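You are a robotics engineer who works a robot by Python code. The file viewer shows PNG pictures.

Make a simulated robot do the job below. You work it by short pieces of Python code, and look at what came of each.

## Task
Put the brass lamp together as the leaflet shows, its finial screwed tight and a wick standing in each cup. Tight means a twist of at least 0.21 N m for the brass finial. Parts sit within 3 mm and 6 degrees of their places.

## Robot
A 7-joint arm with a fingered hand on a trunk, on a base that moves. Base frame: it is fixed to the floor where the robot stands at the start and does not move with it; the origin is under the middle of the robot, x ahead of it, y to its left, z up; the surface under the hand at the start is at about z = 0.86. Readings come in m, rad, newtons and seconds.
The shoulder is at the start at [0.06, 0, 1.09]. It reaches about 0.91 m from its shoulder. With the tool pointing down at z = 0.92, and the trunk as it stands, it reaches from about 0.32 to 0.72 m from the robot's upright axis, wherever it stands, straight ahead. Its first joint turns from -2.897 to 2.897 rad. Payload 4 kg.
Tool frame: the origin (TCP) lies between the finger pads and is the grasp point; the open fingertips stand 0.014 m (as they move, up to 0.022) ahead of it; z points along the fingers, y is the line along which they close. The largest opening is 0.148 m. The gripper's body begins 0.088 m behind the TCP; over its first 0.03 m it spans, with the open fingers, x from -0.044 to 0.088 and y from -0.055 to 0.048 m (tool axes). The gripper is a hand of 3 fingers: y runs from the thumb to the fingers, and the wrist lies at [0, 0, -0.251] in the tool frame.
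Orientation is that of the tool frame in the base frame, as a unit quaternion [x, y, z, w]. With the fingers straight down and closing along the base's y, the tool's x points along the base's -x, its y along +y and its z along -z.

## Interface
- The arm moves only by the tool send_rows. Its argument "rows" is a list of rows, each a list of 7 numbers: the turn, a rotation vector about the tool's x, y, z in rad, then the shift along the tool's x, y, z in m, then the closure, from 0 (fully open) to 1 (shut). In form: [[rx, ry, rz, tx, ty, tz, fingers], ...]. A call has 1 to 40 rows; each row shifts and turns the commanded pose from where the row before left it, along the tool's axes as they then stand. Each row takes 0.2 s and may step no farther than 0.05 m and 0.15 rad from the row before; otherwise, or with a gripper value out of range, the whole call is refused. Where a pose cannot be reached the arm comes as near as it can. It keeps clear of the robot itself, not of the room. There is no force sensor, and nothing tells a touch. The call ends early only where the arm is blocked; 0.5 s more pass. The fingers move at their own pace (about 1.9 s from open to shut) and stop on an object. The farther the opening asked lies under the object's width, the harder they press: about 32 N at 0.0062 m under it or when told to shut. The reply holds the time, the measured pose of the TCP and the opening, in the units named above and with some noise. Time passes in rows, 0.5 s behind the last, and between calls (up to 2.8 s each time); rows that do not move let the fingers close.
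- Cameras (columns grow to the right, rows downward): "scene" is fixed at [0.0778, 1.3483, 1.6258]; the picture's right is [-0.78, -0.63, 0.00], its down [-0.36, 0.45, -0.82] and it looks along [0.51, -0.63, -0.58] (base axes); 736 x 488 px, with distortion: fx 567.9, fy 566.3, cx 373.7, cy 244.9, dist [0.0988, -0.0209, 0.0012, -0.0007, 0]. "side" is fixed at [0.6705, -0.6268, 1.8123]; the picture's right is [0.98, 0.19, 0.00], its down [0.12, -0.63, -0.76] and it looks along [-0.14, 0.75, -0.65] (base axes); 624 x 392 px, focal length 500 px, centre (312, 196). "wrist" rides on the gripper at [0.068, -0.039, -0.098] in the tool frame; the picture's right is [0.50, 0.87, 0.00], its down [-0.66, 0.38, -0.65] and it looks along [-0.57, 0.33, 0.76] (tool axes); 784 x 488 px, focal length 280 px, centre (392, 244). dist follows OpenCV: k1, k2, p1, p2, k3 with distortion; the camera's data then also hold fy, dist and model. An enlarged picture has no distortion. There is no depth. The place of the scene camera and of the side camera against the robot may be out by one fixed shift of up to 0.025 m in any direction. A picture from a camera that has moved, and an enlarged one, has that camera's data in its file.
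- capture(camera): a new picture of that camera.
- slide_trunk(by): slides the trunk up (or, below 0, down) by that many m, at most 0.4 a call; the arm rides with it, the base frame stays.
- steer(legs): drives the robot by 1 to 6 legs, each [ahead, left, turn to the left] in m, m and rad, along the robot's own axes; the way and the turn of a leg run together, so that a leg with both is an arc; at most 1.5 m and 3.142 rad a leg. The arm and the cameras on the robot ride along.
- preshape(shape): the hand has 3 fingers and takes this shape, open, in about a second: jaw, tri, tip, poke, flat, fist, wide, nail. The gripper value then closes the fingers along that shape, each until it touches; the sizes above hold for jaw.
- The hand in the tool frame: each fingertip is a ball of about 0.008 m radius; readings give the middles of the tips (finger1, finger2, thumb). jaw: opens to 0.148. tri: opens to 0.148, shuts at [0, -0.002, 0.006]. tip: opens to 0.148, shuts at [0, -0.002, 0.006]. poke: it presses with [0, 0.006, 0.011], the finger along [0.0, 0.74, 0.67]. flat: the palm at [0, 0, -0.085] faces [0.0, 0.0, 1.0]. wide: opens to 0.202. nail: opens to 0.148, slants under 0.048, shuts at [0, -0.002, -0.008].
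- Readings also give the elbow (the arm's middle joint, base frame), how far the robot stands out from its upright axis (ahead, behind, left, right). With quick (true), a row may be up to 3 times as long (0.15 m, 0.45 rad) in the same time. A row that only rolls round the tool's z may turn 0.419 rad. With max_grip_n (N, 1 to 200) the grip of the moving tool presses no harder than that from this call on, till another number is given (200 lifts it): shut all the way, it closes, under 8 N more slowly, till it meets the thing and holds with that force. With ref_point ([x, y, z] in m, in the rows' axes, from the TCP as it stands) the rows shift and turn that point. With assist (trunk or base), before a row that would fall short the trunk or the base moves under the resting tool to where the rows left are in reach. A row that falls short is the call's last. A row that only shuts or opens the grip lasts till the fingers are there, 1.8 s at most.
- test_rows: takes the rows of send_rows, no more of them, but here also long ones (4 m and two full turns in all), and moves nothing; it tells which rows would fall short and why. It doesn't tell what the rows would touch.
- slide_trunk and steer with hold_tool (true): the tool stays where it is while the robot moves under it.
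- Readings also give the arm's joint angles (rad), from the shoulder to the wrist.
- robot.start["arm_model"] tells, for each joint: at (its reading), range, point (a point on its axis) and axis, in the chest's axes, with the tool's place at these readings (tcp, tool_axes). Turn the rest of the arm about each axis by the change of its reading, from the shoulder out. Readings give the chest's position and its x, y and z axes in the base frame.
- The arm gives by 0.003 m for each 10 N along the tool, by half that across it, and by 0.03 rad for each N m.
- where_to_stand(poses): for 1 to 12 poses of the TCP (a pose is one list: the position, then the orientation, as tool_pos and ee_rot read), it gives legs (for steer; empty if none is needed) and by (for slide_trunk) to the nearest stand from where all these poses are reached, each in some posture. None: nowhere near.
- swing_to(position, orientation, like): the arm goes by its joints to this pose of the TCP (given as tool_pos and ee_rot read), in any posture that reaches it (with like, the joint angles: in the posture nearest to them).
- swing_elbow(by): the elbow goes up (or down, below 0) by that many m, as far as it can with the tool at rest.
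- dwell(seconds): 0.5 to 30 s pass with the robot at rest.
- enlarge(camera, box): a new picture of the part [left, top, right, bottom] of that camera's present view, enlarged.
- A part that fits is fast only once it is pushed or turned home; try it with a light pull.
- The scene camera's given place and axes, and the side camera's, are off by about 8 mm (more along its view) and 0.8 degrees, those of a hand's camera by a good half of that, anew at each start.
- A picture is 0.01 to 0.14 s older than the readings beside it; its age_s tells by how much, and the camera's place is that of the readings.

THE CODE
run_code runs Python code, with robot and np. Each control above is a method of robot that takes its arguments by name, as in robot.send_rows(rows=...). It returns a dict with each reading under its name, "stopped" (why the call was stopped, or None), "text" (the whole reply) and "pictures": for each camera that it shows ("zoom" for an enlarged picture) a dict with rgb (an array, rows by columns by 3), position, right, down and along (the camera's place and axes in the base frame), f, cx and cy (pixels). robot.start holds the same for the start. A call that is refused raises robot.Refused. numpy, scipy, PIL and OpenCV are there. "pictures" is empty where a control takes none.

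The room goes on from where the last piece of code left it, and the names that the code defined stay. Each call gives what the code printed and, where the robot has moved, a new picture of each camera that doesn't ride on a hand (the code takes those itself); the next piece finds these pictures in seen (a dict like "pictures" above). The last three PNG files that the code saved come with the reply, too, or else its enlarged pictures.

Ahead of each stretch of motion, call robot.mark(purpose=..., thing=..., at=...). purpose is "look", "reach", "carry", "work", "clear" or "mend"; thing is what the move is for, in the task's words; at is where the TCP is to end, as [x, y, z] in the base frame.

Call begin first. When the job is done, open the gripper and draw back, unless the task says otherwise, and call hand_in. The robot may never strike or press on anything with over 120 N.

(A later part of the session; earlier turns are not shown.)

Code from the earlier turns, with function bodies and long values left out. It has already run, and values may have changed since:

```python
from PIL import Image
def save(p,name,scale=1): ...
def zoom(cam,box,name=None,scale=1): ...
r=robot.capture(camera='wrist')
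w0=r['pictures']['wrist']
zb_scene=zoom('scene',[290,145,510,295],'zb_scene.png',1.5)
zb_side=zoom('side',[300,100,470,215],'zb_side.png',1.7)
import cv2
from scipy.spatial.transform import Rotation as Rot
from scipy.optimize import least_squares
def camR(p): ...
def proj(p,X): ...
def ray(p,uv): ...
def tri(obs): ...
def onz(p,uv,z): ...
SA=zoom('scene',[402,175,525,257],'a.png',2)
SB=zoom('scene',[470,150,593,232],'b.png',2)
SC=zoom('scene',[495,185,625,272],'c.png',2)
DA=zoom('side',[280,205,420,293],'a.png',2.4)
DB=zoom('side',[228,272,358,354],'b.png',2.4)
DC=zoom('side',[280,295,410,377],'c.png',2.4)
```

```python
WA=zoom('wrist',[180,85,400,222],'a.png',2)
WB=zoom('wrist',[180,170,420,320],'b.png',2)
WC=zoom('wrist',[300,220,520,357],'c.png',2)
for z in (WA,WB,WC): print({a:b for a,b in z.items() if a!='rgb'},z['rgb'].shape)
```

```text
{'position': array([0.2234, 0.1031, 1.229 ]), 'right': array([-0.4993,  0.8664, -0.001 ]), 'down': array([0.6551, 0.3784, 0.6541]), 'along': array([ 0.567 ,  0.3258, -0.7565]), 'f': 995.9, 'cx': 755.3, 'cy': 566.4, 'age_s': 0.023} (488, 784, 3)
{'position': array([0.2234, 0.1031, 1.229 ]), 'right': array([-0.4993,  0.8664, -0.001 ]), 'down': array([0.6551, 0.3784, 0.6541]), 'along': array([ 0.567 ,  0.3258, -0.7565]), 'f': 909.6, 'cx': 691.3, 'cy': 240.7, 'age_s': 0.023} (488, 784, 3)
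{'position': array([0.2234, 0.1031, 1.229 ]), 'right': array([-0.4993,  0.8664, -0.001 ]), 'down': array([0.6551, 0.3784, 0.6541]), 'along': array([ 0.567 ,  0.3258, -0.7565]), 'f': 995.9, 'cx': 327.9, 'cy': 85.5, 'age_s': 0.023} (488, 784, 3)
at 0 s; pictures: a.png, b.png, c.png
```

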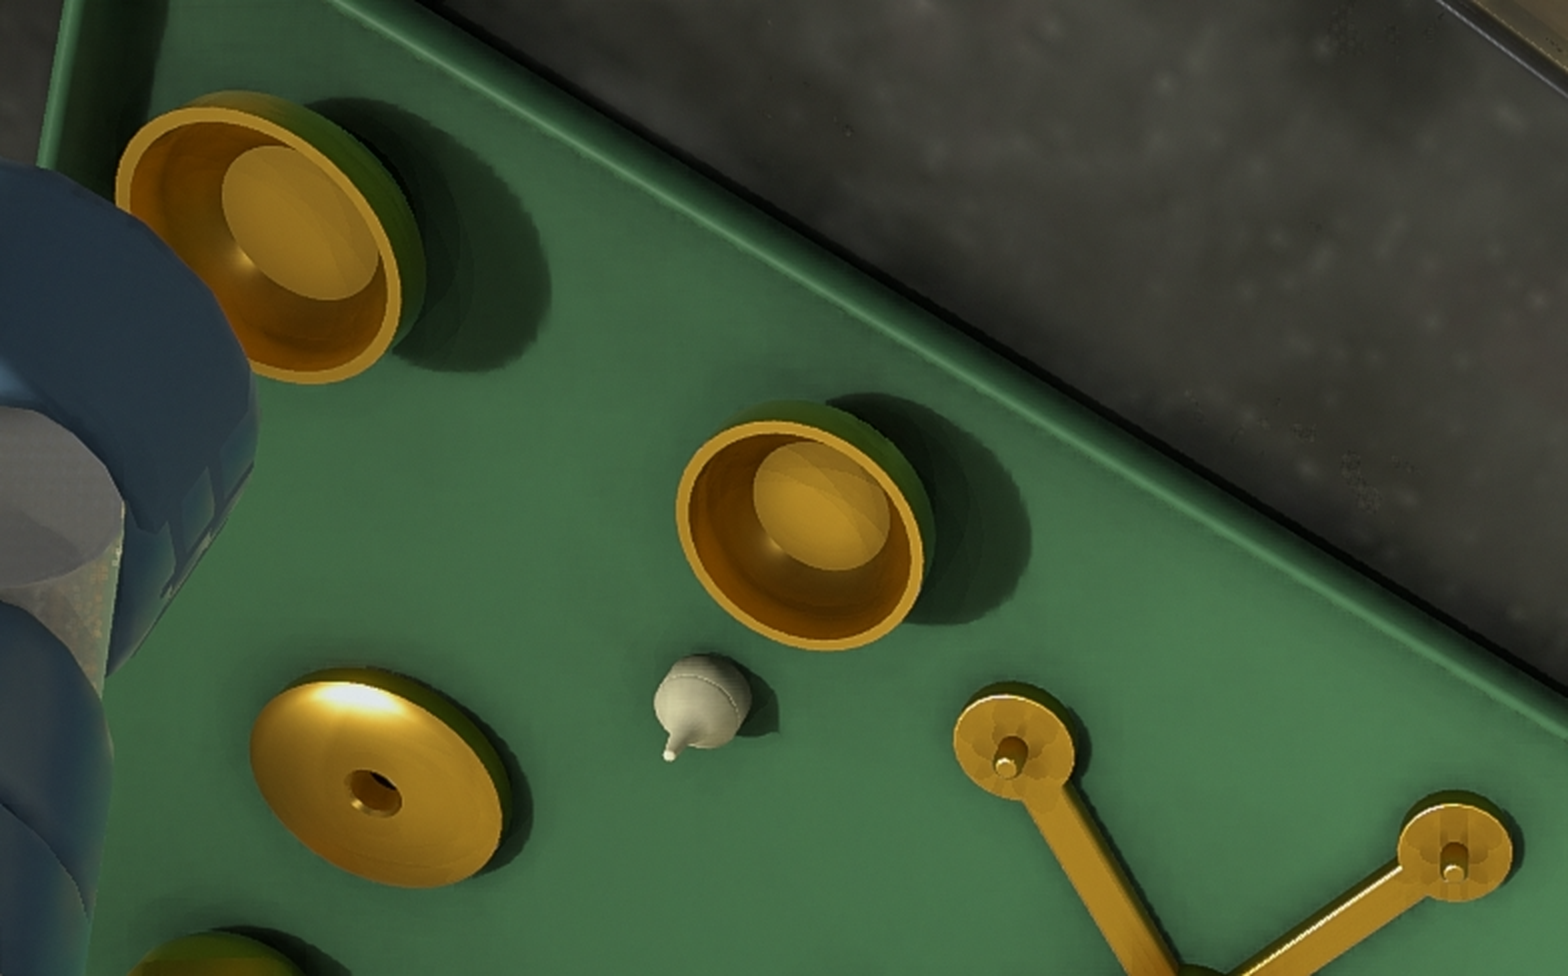

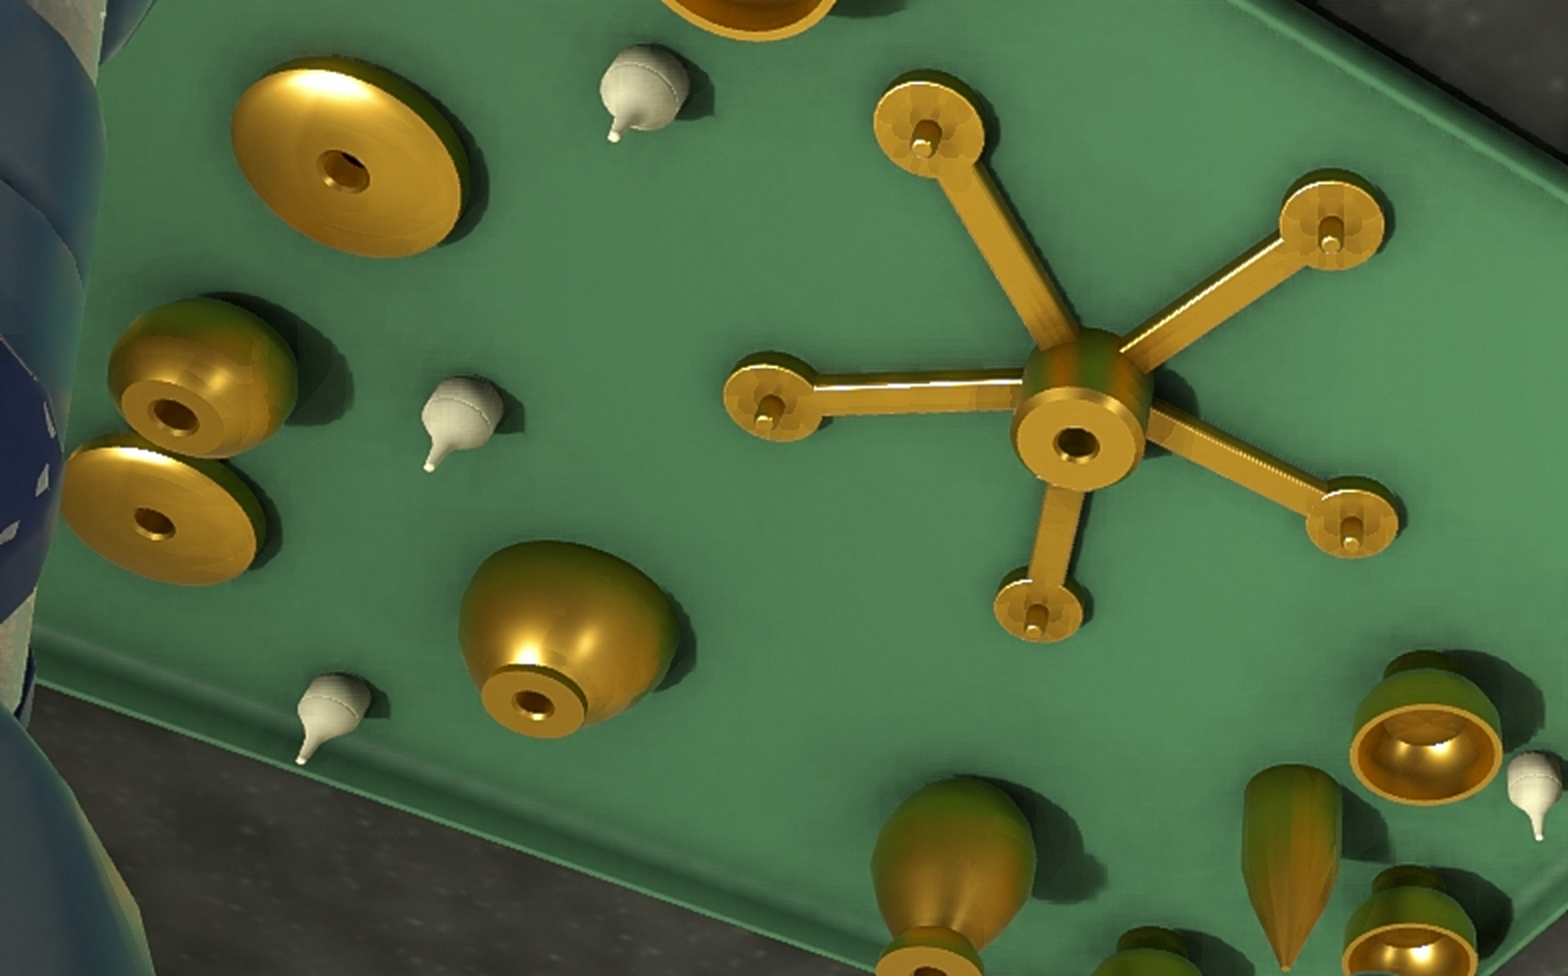

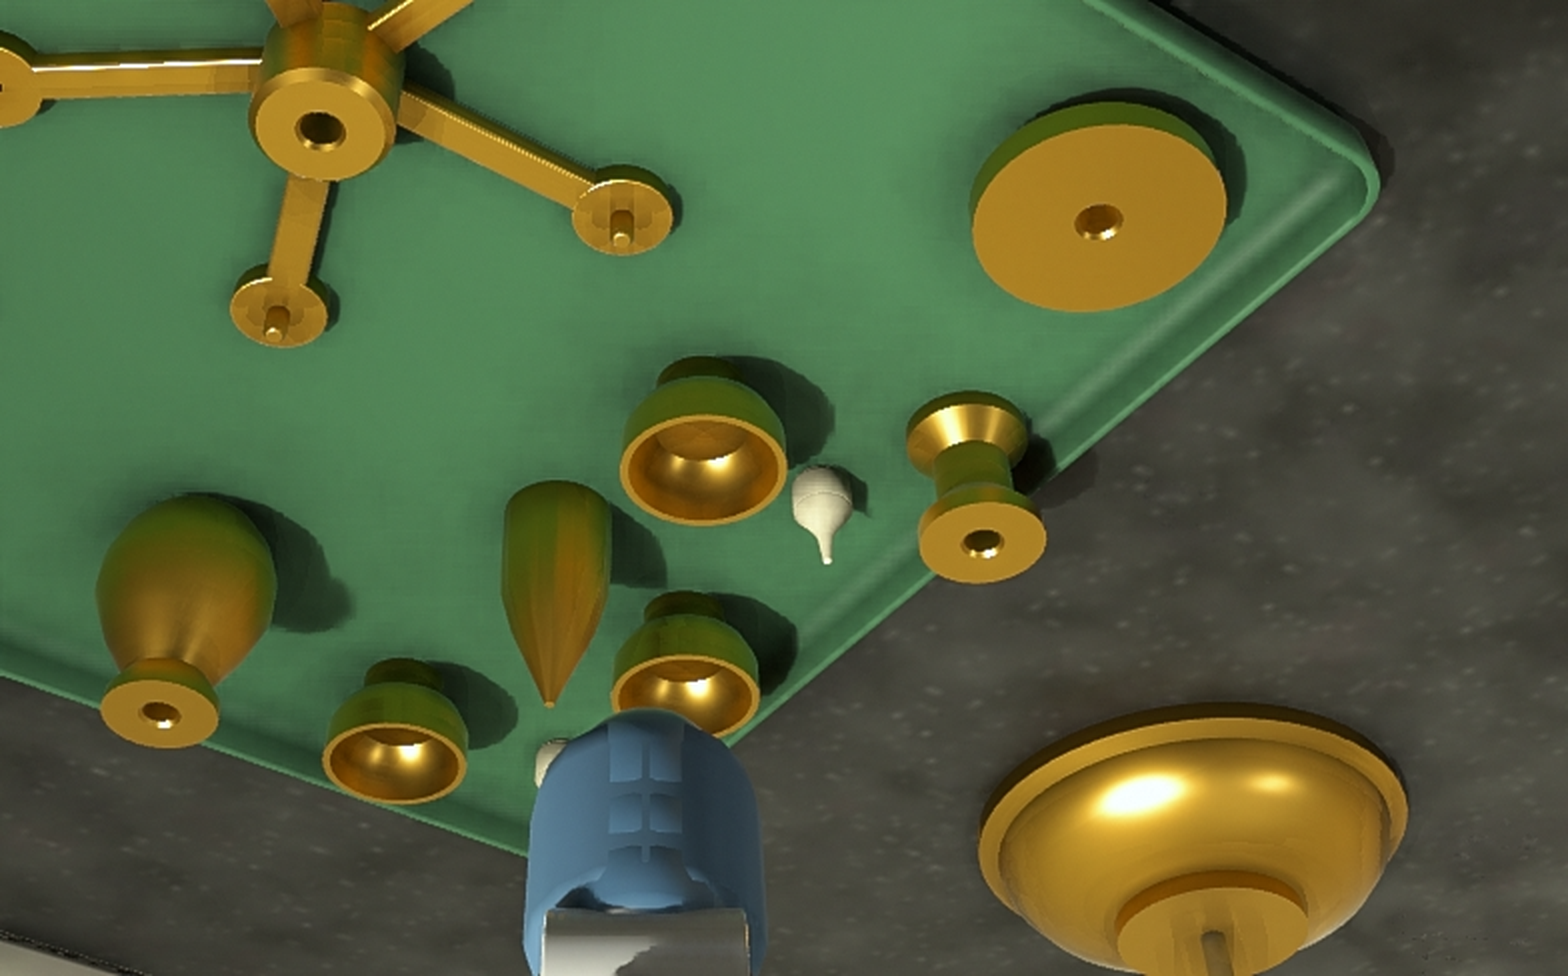

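```python
HS=zoom('scene',[585,60,736,170],'a.png',2)
HD=zoom('side',[130,125,290,235],'b.png',2.4)
WD=zoom('wrist',[380,310,660,488],'c.png',2)
for z in (HS,HD,WD): print({a:b for a,b in z.items() if a in('f','cx','cy')},z['rgb'].shape)
```

```text
{'f': 2534.9, 'cx': -876.2, 'cy': 811.4} (486, 736, 3)
{'f': 1780.3, 'cx': 675.5, 'cy': 253.0} (392, 624, 3)
{'f': 766.5, 'cx': 41.1, 'cy': -180.9} (488, 784, 3)
at 0 s; pictures: a.png, b.png, c.png
```

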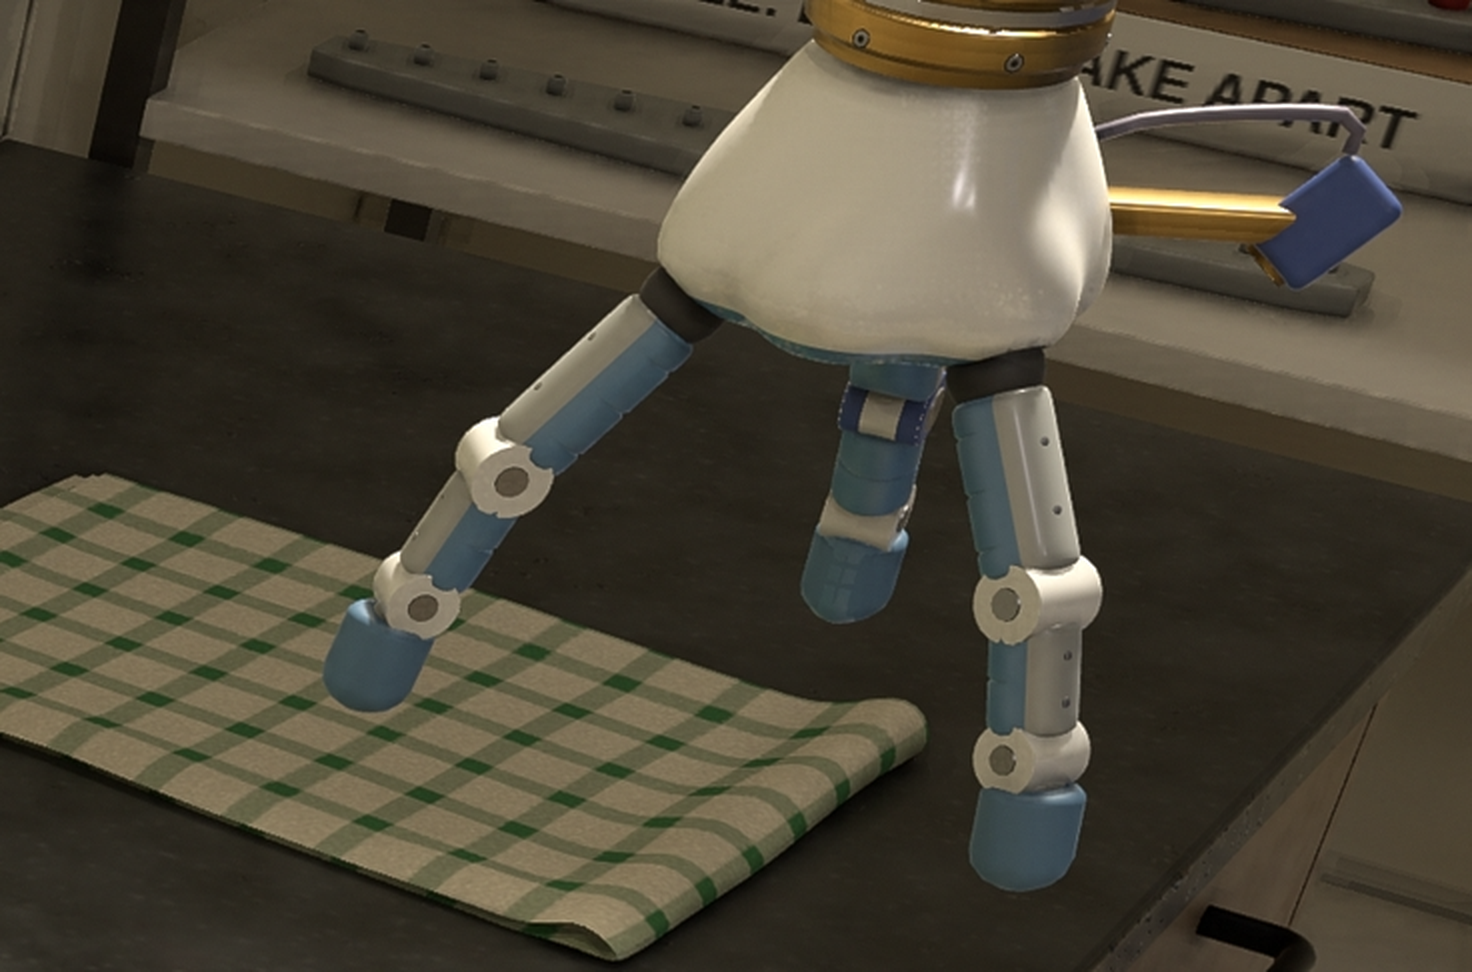

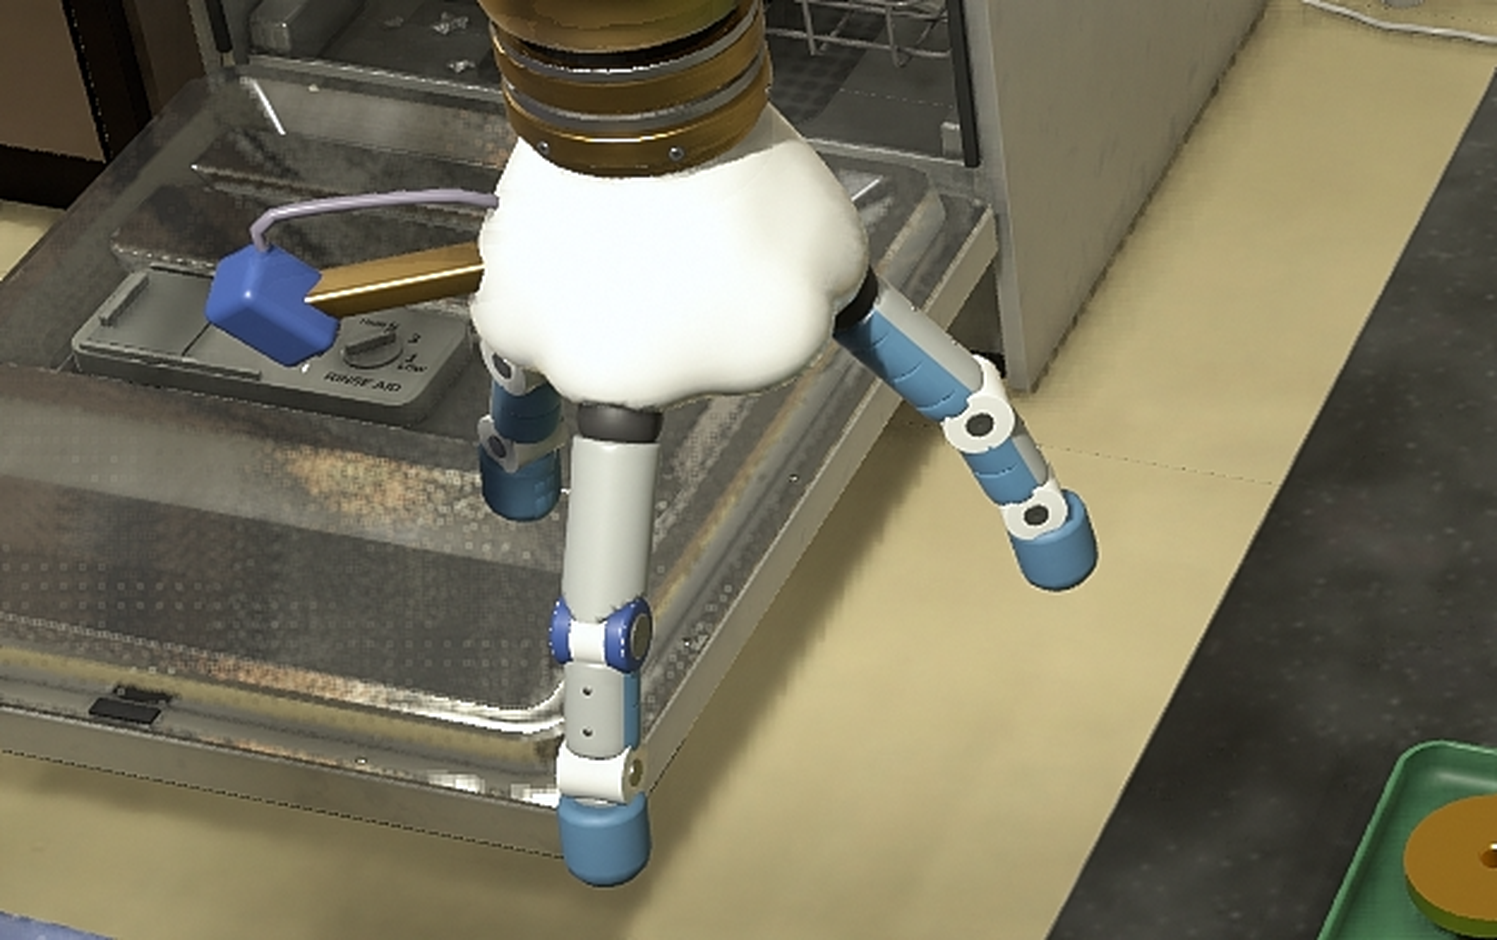

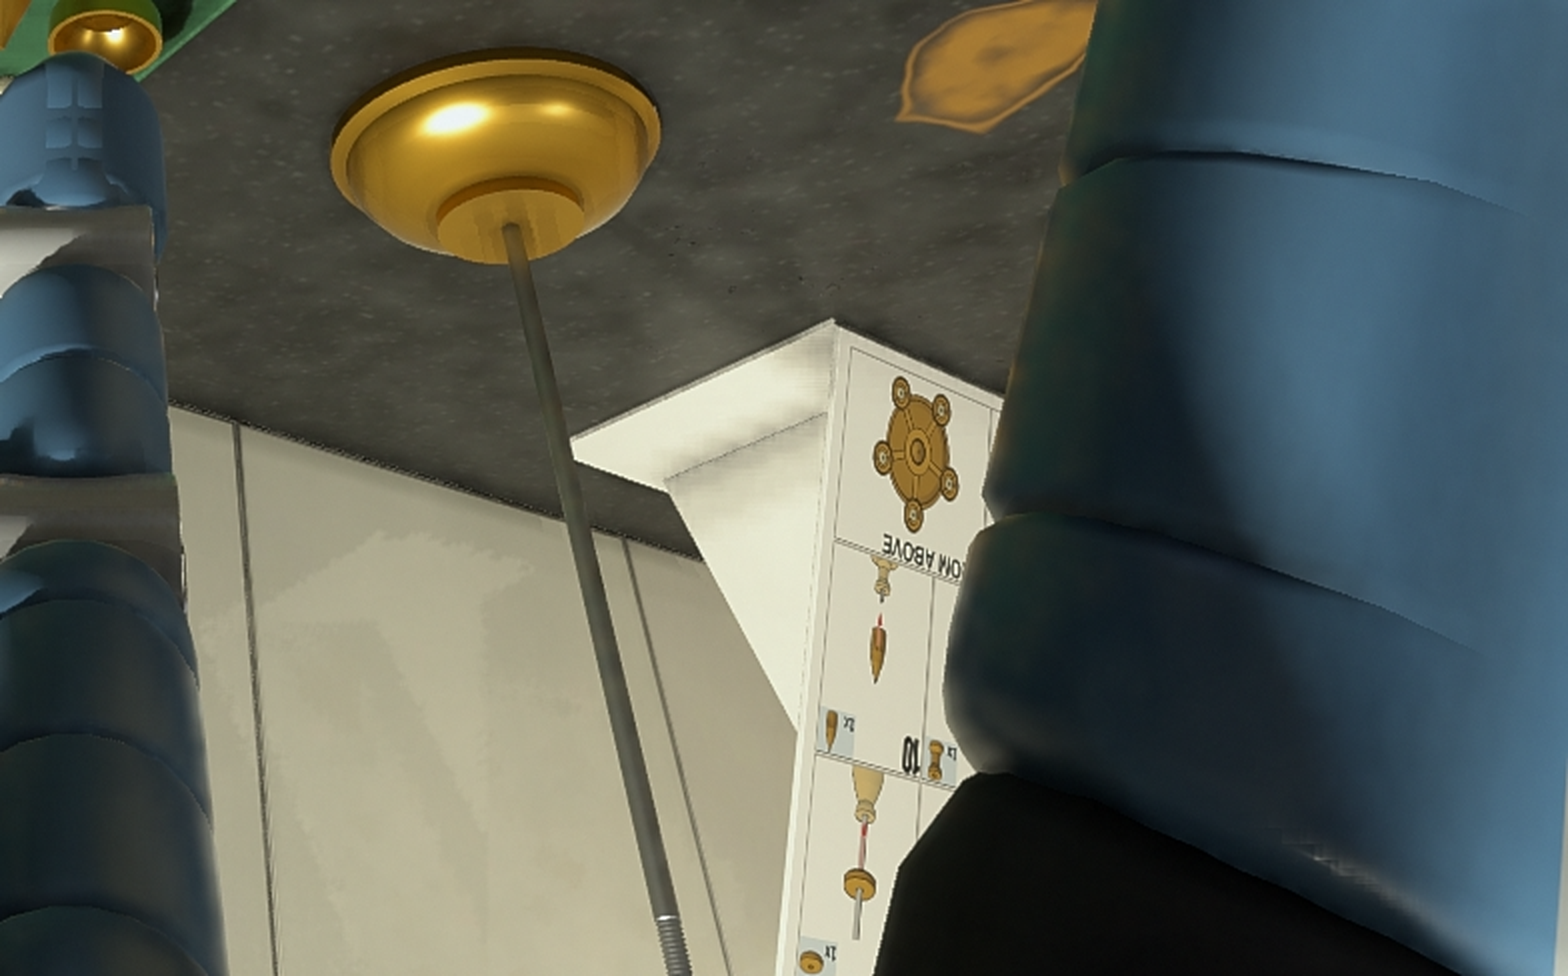

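```python
def pose(r): return np.array(r['tool_pos'],float),Rot.from_quat(r['ee_rot']).as_matrix()
P0,R0=pose(robot.start)
OBS=[]  # (camname, pic, name, uv, sigma_px, toolpose)
def add(cam,p,s,d,sig=0.7,tp=None):
    for k,uv in d.items(): OBS.append((cam,{a:b for a,b in p.items() if a!='rgb'},k,np.array(uv,float)/s,sig,tp))
add('scene',SA,2,dict(vase=(794,104),dome=(1166,30),cupA=(441.5,324),cupB=(578.5,552.5),cupC=(1066.5,603.5),finial=(824,339),wickA=(251.5,428),wickB=(878,682),spool=(989,757),pin1=(1204,405),pin2=(1378,639)))
add('scene',SB,2,dict(wickC=(235,185),ringA=(529,238),ball=(773,253),dome=(373,323),wickD=(713,364),ringB=(1016,453),wickE=(1157,548),pin5=(737,592),pin1=(412,700),pin4=(1124,744),hub=(790,733)))
add('scene',SC,2,dict(cupD=(1041.5,216.5),cupE=(1206,68),dish=(373,775),pin3=(721,518),pin2=(283,490),pin4=(791,310),hub=(477,299)))
add('side',DA,2.4,dict(dish=(185,214),spool=(554,129),wickB=(679,238),cupC=(589.5,359),cupB=(960,279),finial=(855,320),wickA=(1277,321),cupA=(1229,483.5),vase=(1063.5,619),pin2=(365,520),pin1=(617,746),hub=(281,723)))
add('side',DB,2.4,dict(cupD=(380,340),cupE=(232,707),wickE=(635.5,421),wickD=(1178,573),ringB=(837,736),ball=(1193,815),pin4=(607,228),pin5=(1034,318),pin1=(1261,33)))
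add('side',DC,2.4,dict(dome=(941,171),wickC=(1239,458),ringA=(921.5,702),ball=(597,552),ringB=(240,473),wickD=(582,310)))
add('wrist',WA,2,dict(cupD=(801,535.5),wickE=(669,755),ringB=(374,793),pin4=(1006,767),pin3=(1453,872)),tp=(P0,R0))
add('wrist',WB,2,dict(ringB=(344,171),ball=(173,415),ringA=(154,523),wickD=(429,467),wickC=(301,761),dome=(532,704),hub=(1076,443),pin5=(765,419),pin1=(1034,626),pin2=(1351,541),pin3=(1331,240),pin4=(922,146),wickE=(614,136),wickB=(1539,837),cupC=(1426.5,754.5)),tp=(P0,R0))
add('wrist',WC,2,dict(dish=(1099,221),spool=(983,543),wickB=(827,561),finial=(550,705),vase=(160,714),cupA=(395,763.5),hub=(321,130)),tp=(P0,R0))
add('scene',zb_scene,1.5,dict(rodtop=(527.5,50),rodsh=(527,91),rodbot=(514,540)),1)
add('side',zb_side,1.7,dict(rodtop=(570,65),rodbot=(522,479)),1)
add('wrist',WD,2,dict(rodbot=(512,229),rodsh=(667,919)),1,tp=(P0,R0))
add('scene',HS,2,dict(f2_0=(370,670),f1_0=(1025,845),th_0=(845,585)),3)
add('side',HD,2.4,dict(f2_0=(1057,557),f1_0=(520,487),th_0=(604,850)),2.5)
ft=np.array(robot.start['fingertips'])
KNOWN={n:P0+R0@ft[i] for i,n in enumerate(['f1_0','f2_0','th_0'])}
CAL={c:np.zeros(6) for c in('scene','side','wrist')}
def corr(cam,p,cal=None):
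    c=(cal or CAL)[cam]; R=camR(p); q=dict(p)
    q['position']=np.array(p['position'])+R.T@c[:3]
    R2=Rot.from_rotvec(c[3:]).as_matrix()@R
    q['right'],q['down'],q['along']=R2; return q
def solveBA(verbose=True):
    global CAL,PT
    names=sorted({o[2] for o in OBS}-set(KNOWN))
    X0=[tri([(corr(o[0],o[1]),o[3]) for o in OBS if o[2]==n])[0] for n in names]
    x0=np.r_[CAL['scene'],CAL['side'],CAL['wrist'],np.ravel(X0)]
    def un(x):
        cal=dict(scene=x[:6],side=x[6:12],wrist=x[12:18]); pt=dict(zip(names,x[18:].reshape(-1,3))); pt.update(KNOWN); return cal,pt
    def res(x):
        cal,pt=un(x); r=[]
        for cam,p,n,uv,s,tp in OBS: r+=list((proj(corr(cam,p,cal),pt[n])[0]-uv)/s)
        for c in('scene','side'): r+=list(cal[c][:3]/0.015)+list(cal[c][3:]/0.012)
        r+=list(cal['wrist'][:3]/0.004)+list(cal['wrist'][3:]/0.007)
        for g in('wick','cup','pin','ring'):
            zs=np.array([pt[n][2] for n in names if n.startswith(g)]); r+=list((zs-zs.mean())/0.0003)
        r+=list((pt['rodtop']-pt['rodbot'])[:2]/0.0003)+list((pt['rodsh']-pt['rodbot'])[:2]/0.0003)
        return np.array(r)
    s=least_squares(res,x0,x_scale=0.001,loss='soft_l1')
    CAL,PT=un(s.x)
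    if verbose:
        print('cost',s.cost,len(s.fun))
        for c in CAL: print(c,np.round(CAL[c],4))
        for n in names: print(n,np.round(PT[n],4))
        for i,o in enumerate(OBS):
            e=s.fun[2*i:2*i+2]*o[4]
            if np.linalg.norm(e)>1.2: print('res',o[0],o[2],np.round(e,1))
    return s
s=solveBA()
cov=np.linalg.inv(s.jac.T@s.jac); print(np.round(np.sqrt(np.diag(cov))[:27],4))
```

```text
cost 18.469819009745827 231
scene [ 0.0078  0.0008 -0.0006 -0.0007 -0.0089 -0.001 ]
side [-0.0044 -0.0136  0.0145 -0.0009  0.0044  0.006 ]
wrist [ 0.0007 -0.0008  0.0057 -0.0096 -0.0001 -0.0006]
ball [ 0.5885 -0.0064  0.896 ]
cupA [0.701  0.2913 0.8948]
cupB [0.6312 0.348  0.8947]
cupC [0.5462 0.3032 0.8948]
cupD [0.4119 0.0705 0.8947]
cupE [ 0.4079 -0.0173  0.8948]
dish [0.4372 0.3432 0.8854]
dome [0.6407 0.0881 0.8998]
finial [0.6098 0.2953 0.9278]
hub [0.4957 0.1774 0.8922]
pin1 [0.5703 0.1961 0.8798]
pin2 [0.5008 0.254  0.8798]
pin3 [0.4241 0.2057 0.8798]
pin4 [0.4466 0.118  0.8798]
pin5 [0.5368 0.1121 0.8799]
ringA [ 0.6506 -0.0131  0.8763]
ringB [0.5177 0.0107 0.8763]
rodbot [0.6492 0.5512 0.9018]
rodsh [0.6492 0.5512 1.122 ]
rodtop [0.6492 0.5513 1.1401]
spool [0.5257 0.3723 0.9041]
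vase [0.6662 0.2124 0.9256]
wickA [0.7092 0.3494 0.894 ]
wickB [0.5615 0.3498 0.894 ]
wickC [0.7029 0.0382 0.894 ]
wickD [0.5769 0.0471 0.894 ]
wickE [0.4666 0.0619 0.894 ]
res wrist pin1 [-0.1  2. ]
res wrist pin3 [-0.4  1.3]
res scene f2_0 [1.7 1. ]
res scene f1_0 [-2.1  1.6]
res scene th_0 [ 0.4 -2.3]
res side f2_0 [-1.8 -0.6]
res side th_0 [ 1.4 -0.4]
[0.0069 0.0029 0.0088 0.0016 0.0039 0.0027 0.0047 0.0028 0.0079 0.0023
 0.004  0.0033 0.0014 0.0014 0.0014 0.0024 0.0034 0.0036 0.0024 0.0022
 0.0019 0.0033 0.0025 0.0019 0.0029 0.0025 0.0019]
at 0 s; pictures: none, as the robot has not moved
```

```python
from PIL import ImageDraw
def rect(cam,p,C,zlo,zhi,hw,ppm=8,grid=True):
    q=corr(cam,p); v=C-q['position']; el=np.degrees(np.arctan2(-v[2],np.hypot(*v[:2])))
    h=np.array([v[1],-v[0],0]);h/=np.linalg.norm(h)
    us=np.arange(-hw*1000*ppm,hw*1000*ppm)/ppm/1000; zs=zhi-np.arange(0,(zhi-zlo)*1000*ppm)/ppm/1000
    U,Z=np.meshgrid(us,zs); X=np.array([C[0],C[1],0])+U[...,None]*h+Z[...,None]*np.array([0,0,1.])
    uv=proj(q,X.reshape(-1,3)).reshape(*U.shape,2).astype(np.float32)-0.5
    im=Image.fromarray(cv2.remap(np.asarray(p['rgb']).astype(np.uint8),uv[...,0],uv[...,1],cv2.INTER_CUBIC)); d=ImageDraw.Draw(im,'RGBA')
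    if grid:
        for u in range(-100,101,5):
            x=(u+hw*1000)*ppm; d.line([x,0,x,im.height],fill=(255,255,255,70 if u%10==0 else 25)); 
            if u%10==0:d.text((x+1,0),str(u),fill=(255,255,0))
        for z in range(int(zlo*200)*5,int(zhi*1000)+1,5):
            y=(zhi*1000-z)*ppm; d.line([0,y,im.width,y],fill=(255,255,255,70 if z%10==0 else 25))
            if z%10==0:d.text((0,y),str(z),fill=(255,255,0))
    d.text((im.width-60,im.height-12),'el %.1f'%el,fill=(255,255,255))
    return im
def montage(ims,name,cols=None):
    cols=cols or len(ims); w=max(i.width for i in ims);h=max(i.height for i in ims); rows=-(-len(ims)//cols)
    M=Image.new('RGB',(w*cols,h*rows))
    for k,i in enumerate(ims): M.paste(i,((k%cols)*w,(k//cols)*h))
    M.save(name)
montage([rect('scene',p,PT[n],0.845,0.94,0.032) for p,n in[(SB,'dome'),(SA,'vase'),(SA,'finial')]],'a.png')
montage([rect('scene',p,PT[n],0.845,0.915,0.032) for p,n in[(SB,'ringA'),(SB,'ringB'),(SB,'ball'),(SC,'dish'),(SC,'hub'),(SC,'cupD')]],'b.png',3)
montage([rect('scene',p,PT[n],0.85,0.92,0.02,12) for p,n in[(SB,'wickE'),(SC,'pin3'),(SA,'spool')]],'c.png',3)
```

```text
at 0 s; pictures: a.png, b.png, c.png
```

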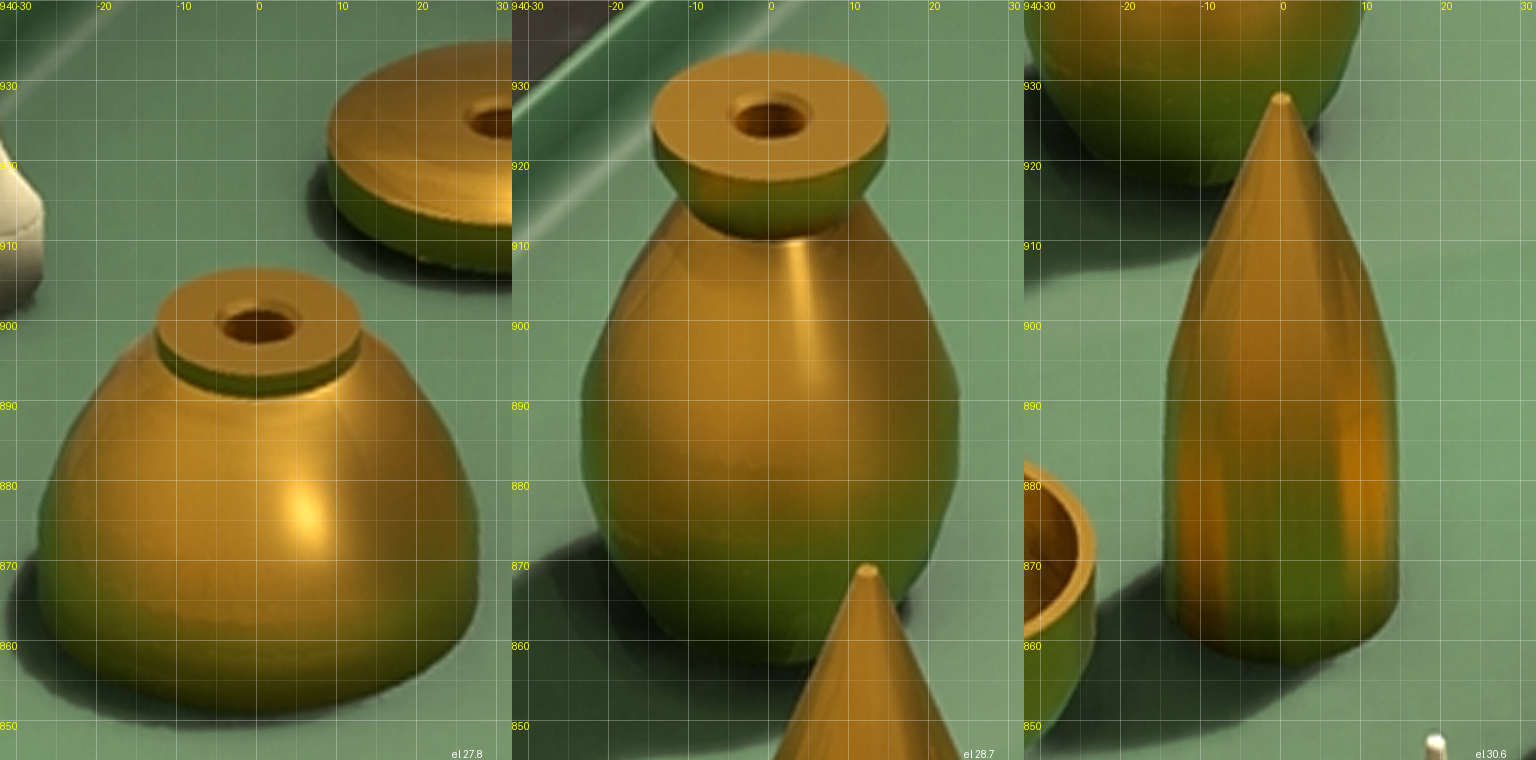

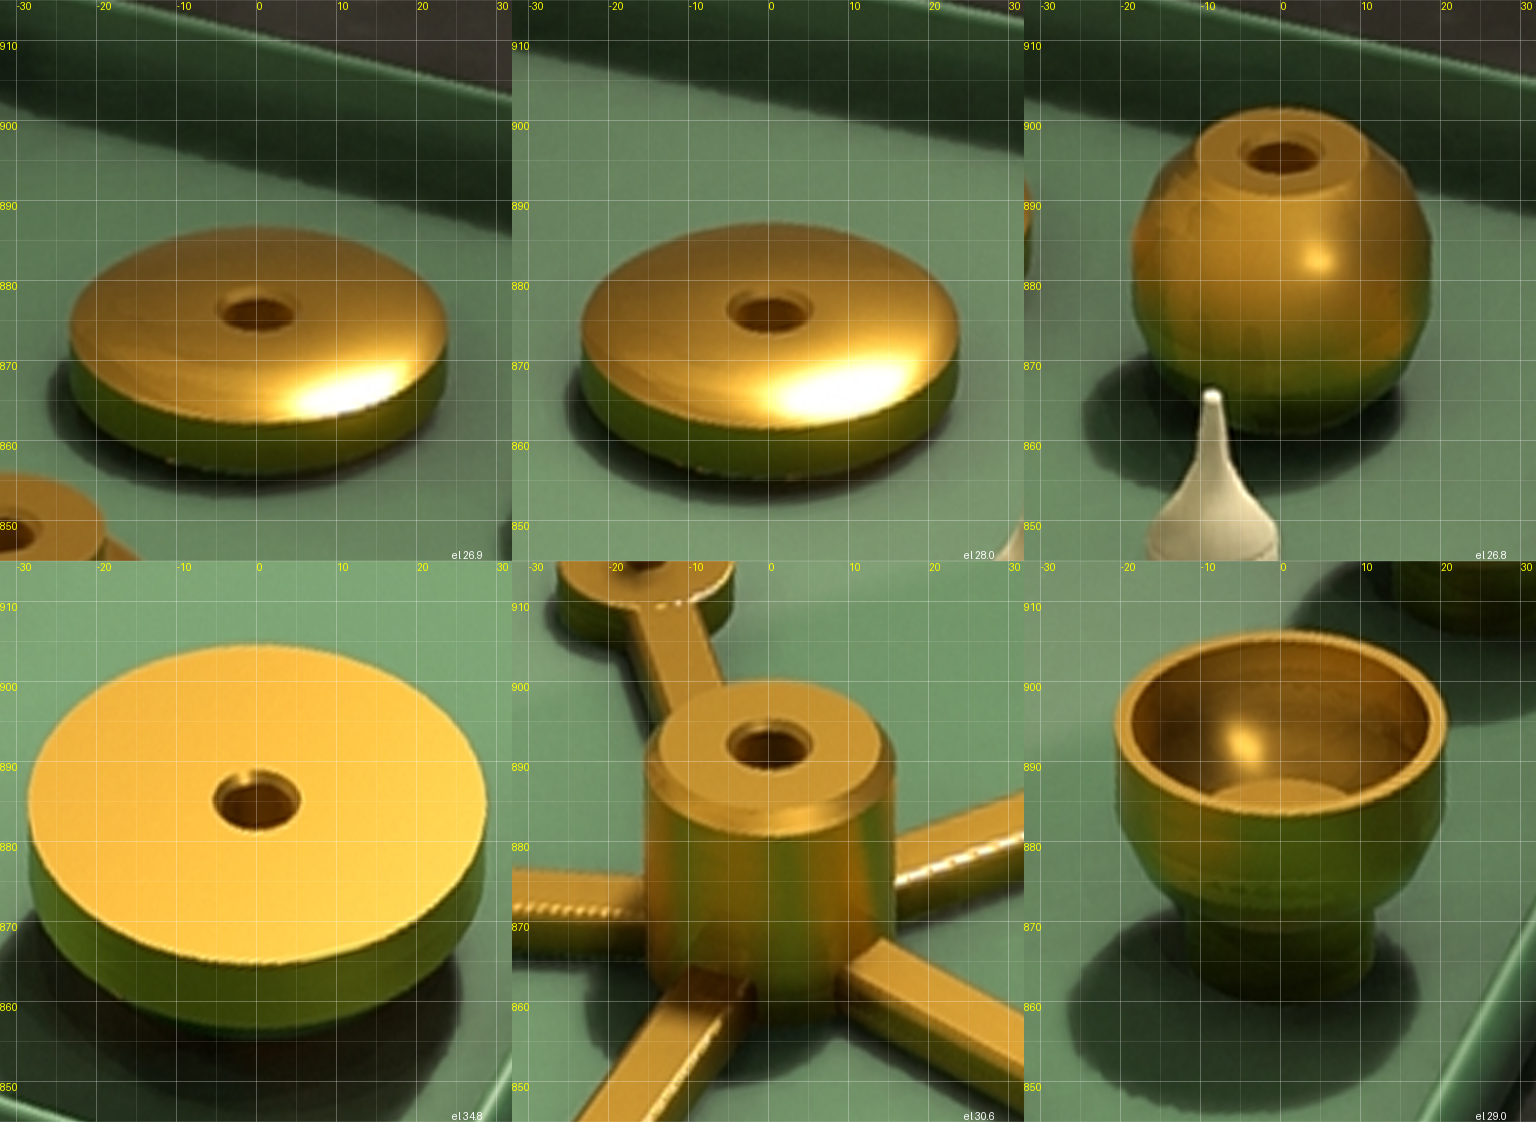

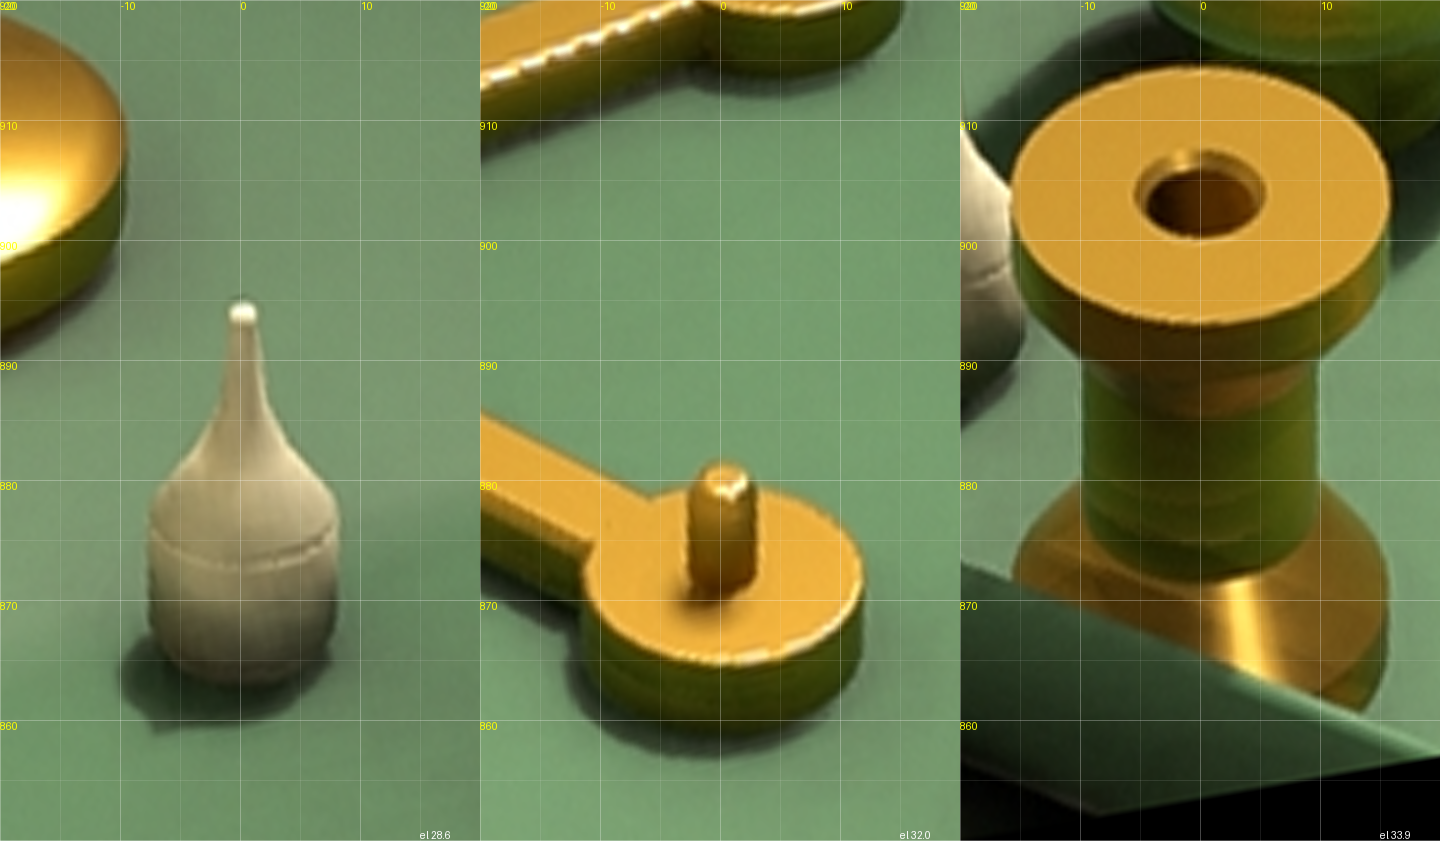

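```python
FD=zoom('side',[0,0,624,392],'a.png',2.4)
FS=zoom('scene',[368,150,736,488],'b.png',2)
def Rdown(yaw=0.0): return Rot.from_euler('z',yaw).as_matrix()@np.diag([-1.,1,-1])
def q(R): return [float(v) for v in Rot.from_matrix(R).as_quat()]
def ps(p,R): return [float(v) for v in p]+q(R)
for poses in ([ps([0.649,0.551,1.20],Rdown())],[ps([0.649,0.551,1.20],Rdown()),ps([0.65,-0.013,0.88],Rdown()),ps([0.408,-0.017,0.88],Rdown()),ps([0.437,0.343,0.88],Rdown())]):
    r=robot.where_to_stand(poses=poses); print(r['text'])
montage([rect('scene',zb_scene,PT['rodtop'],1.10,1.15,0.012,20),rect('side',zb_side,PT['rodtop'],1.10,1.15,0.012,20)],'c.png')
```

```text
legs: None
by: None
legs: None
by: None
at 0 s; pictures: scene, side, a.png, b.png, c.png
```

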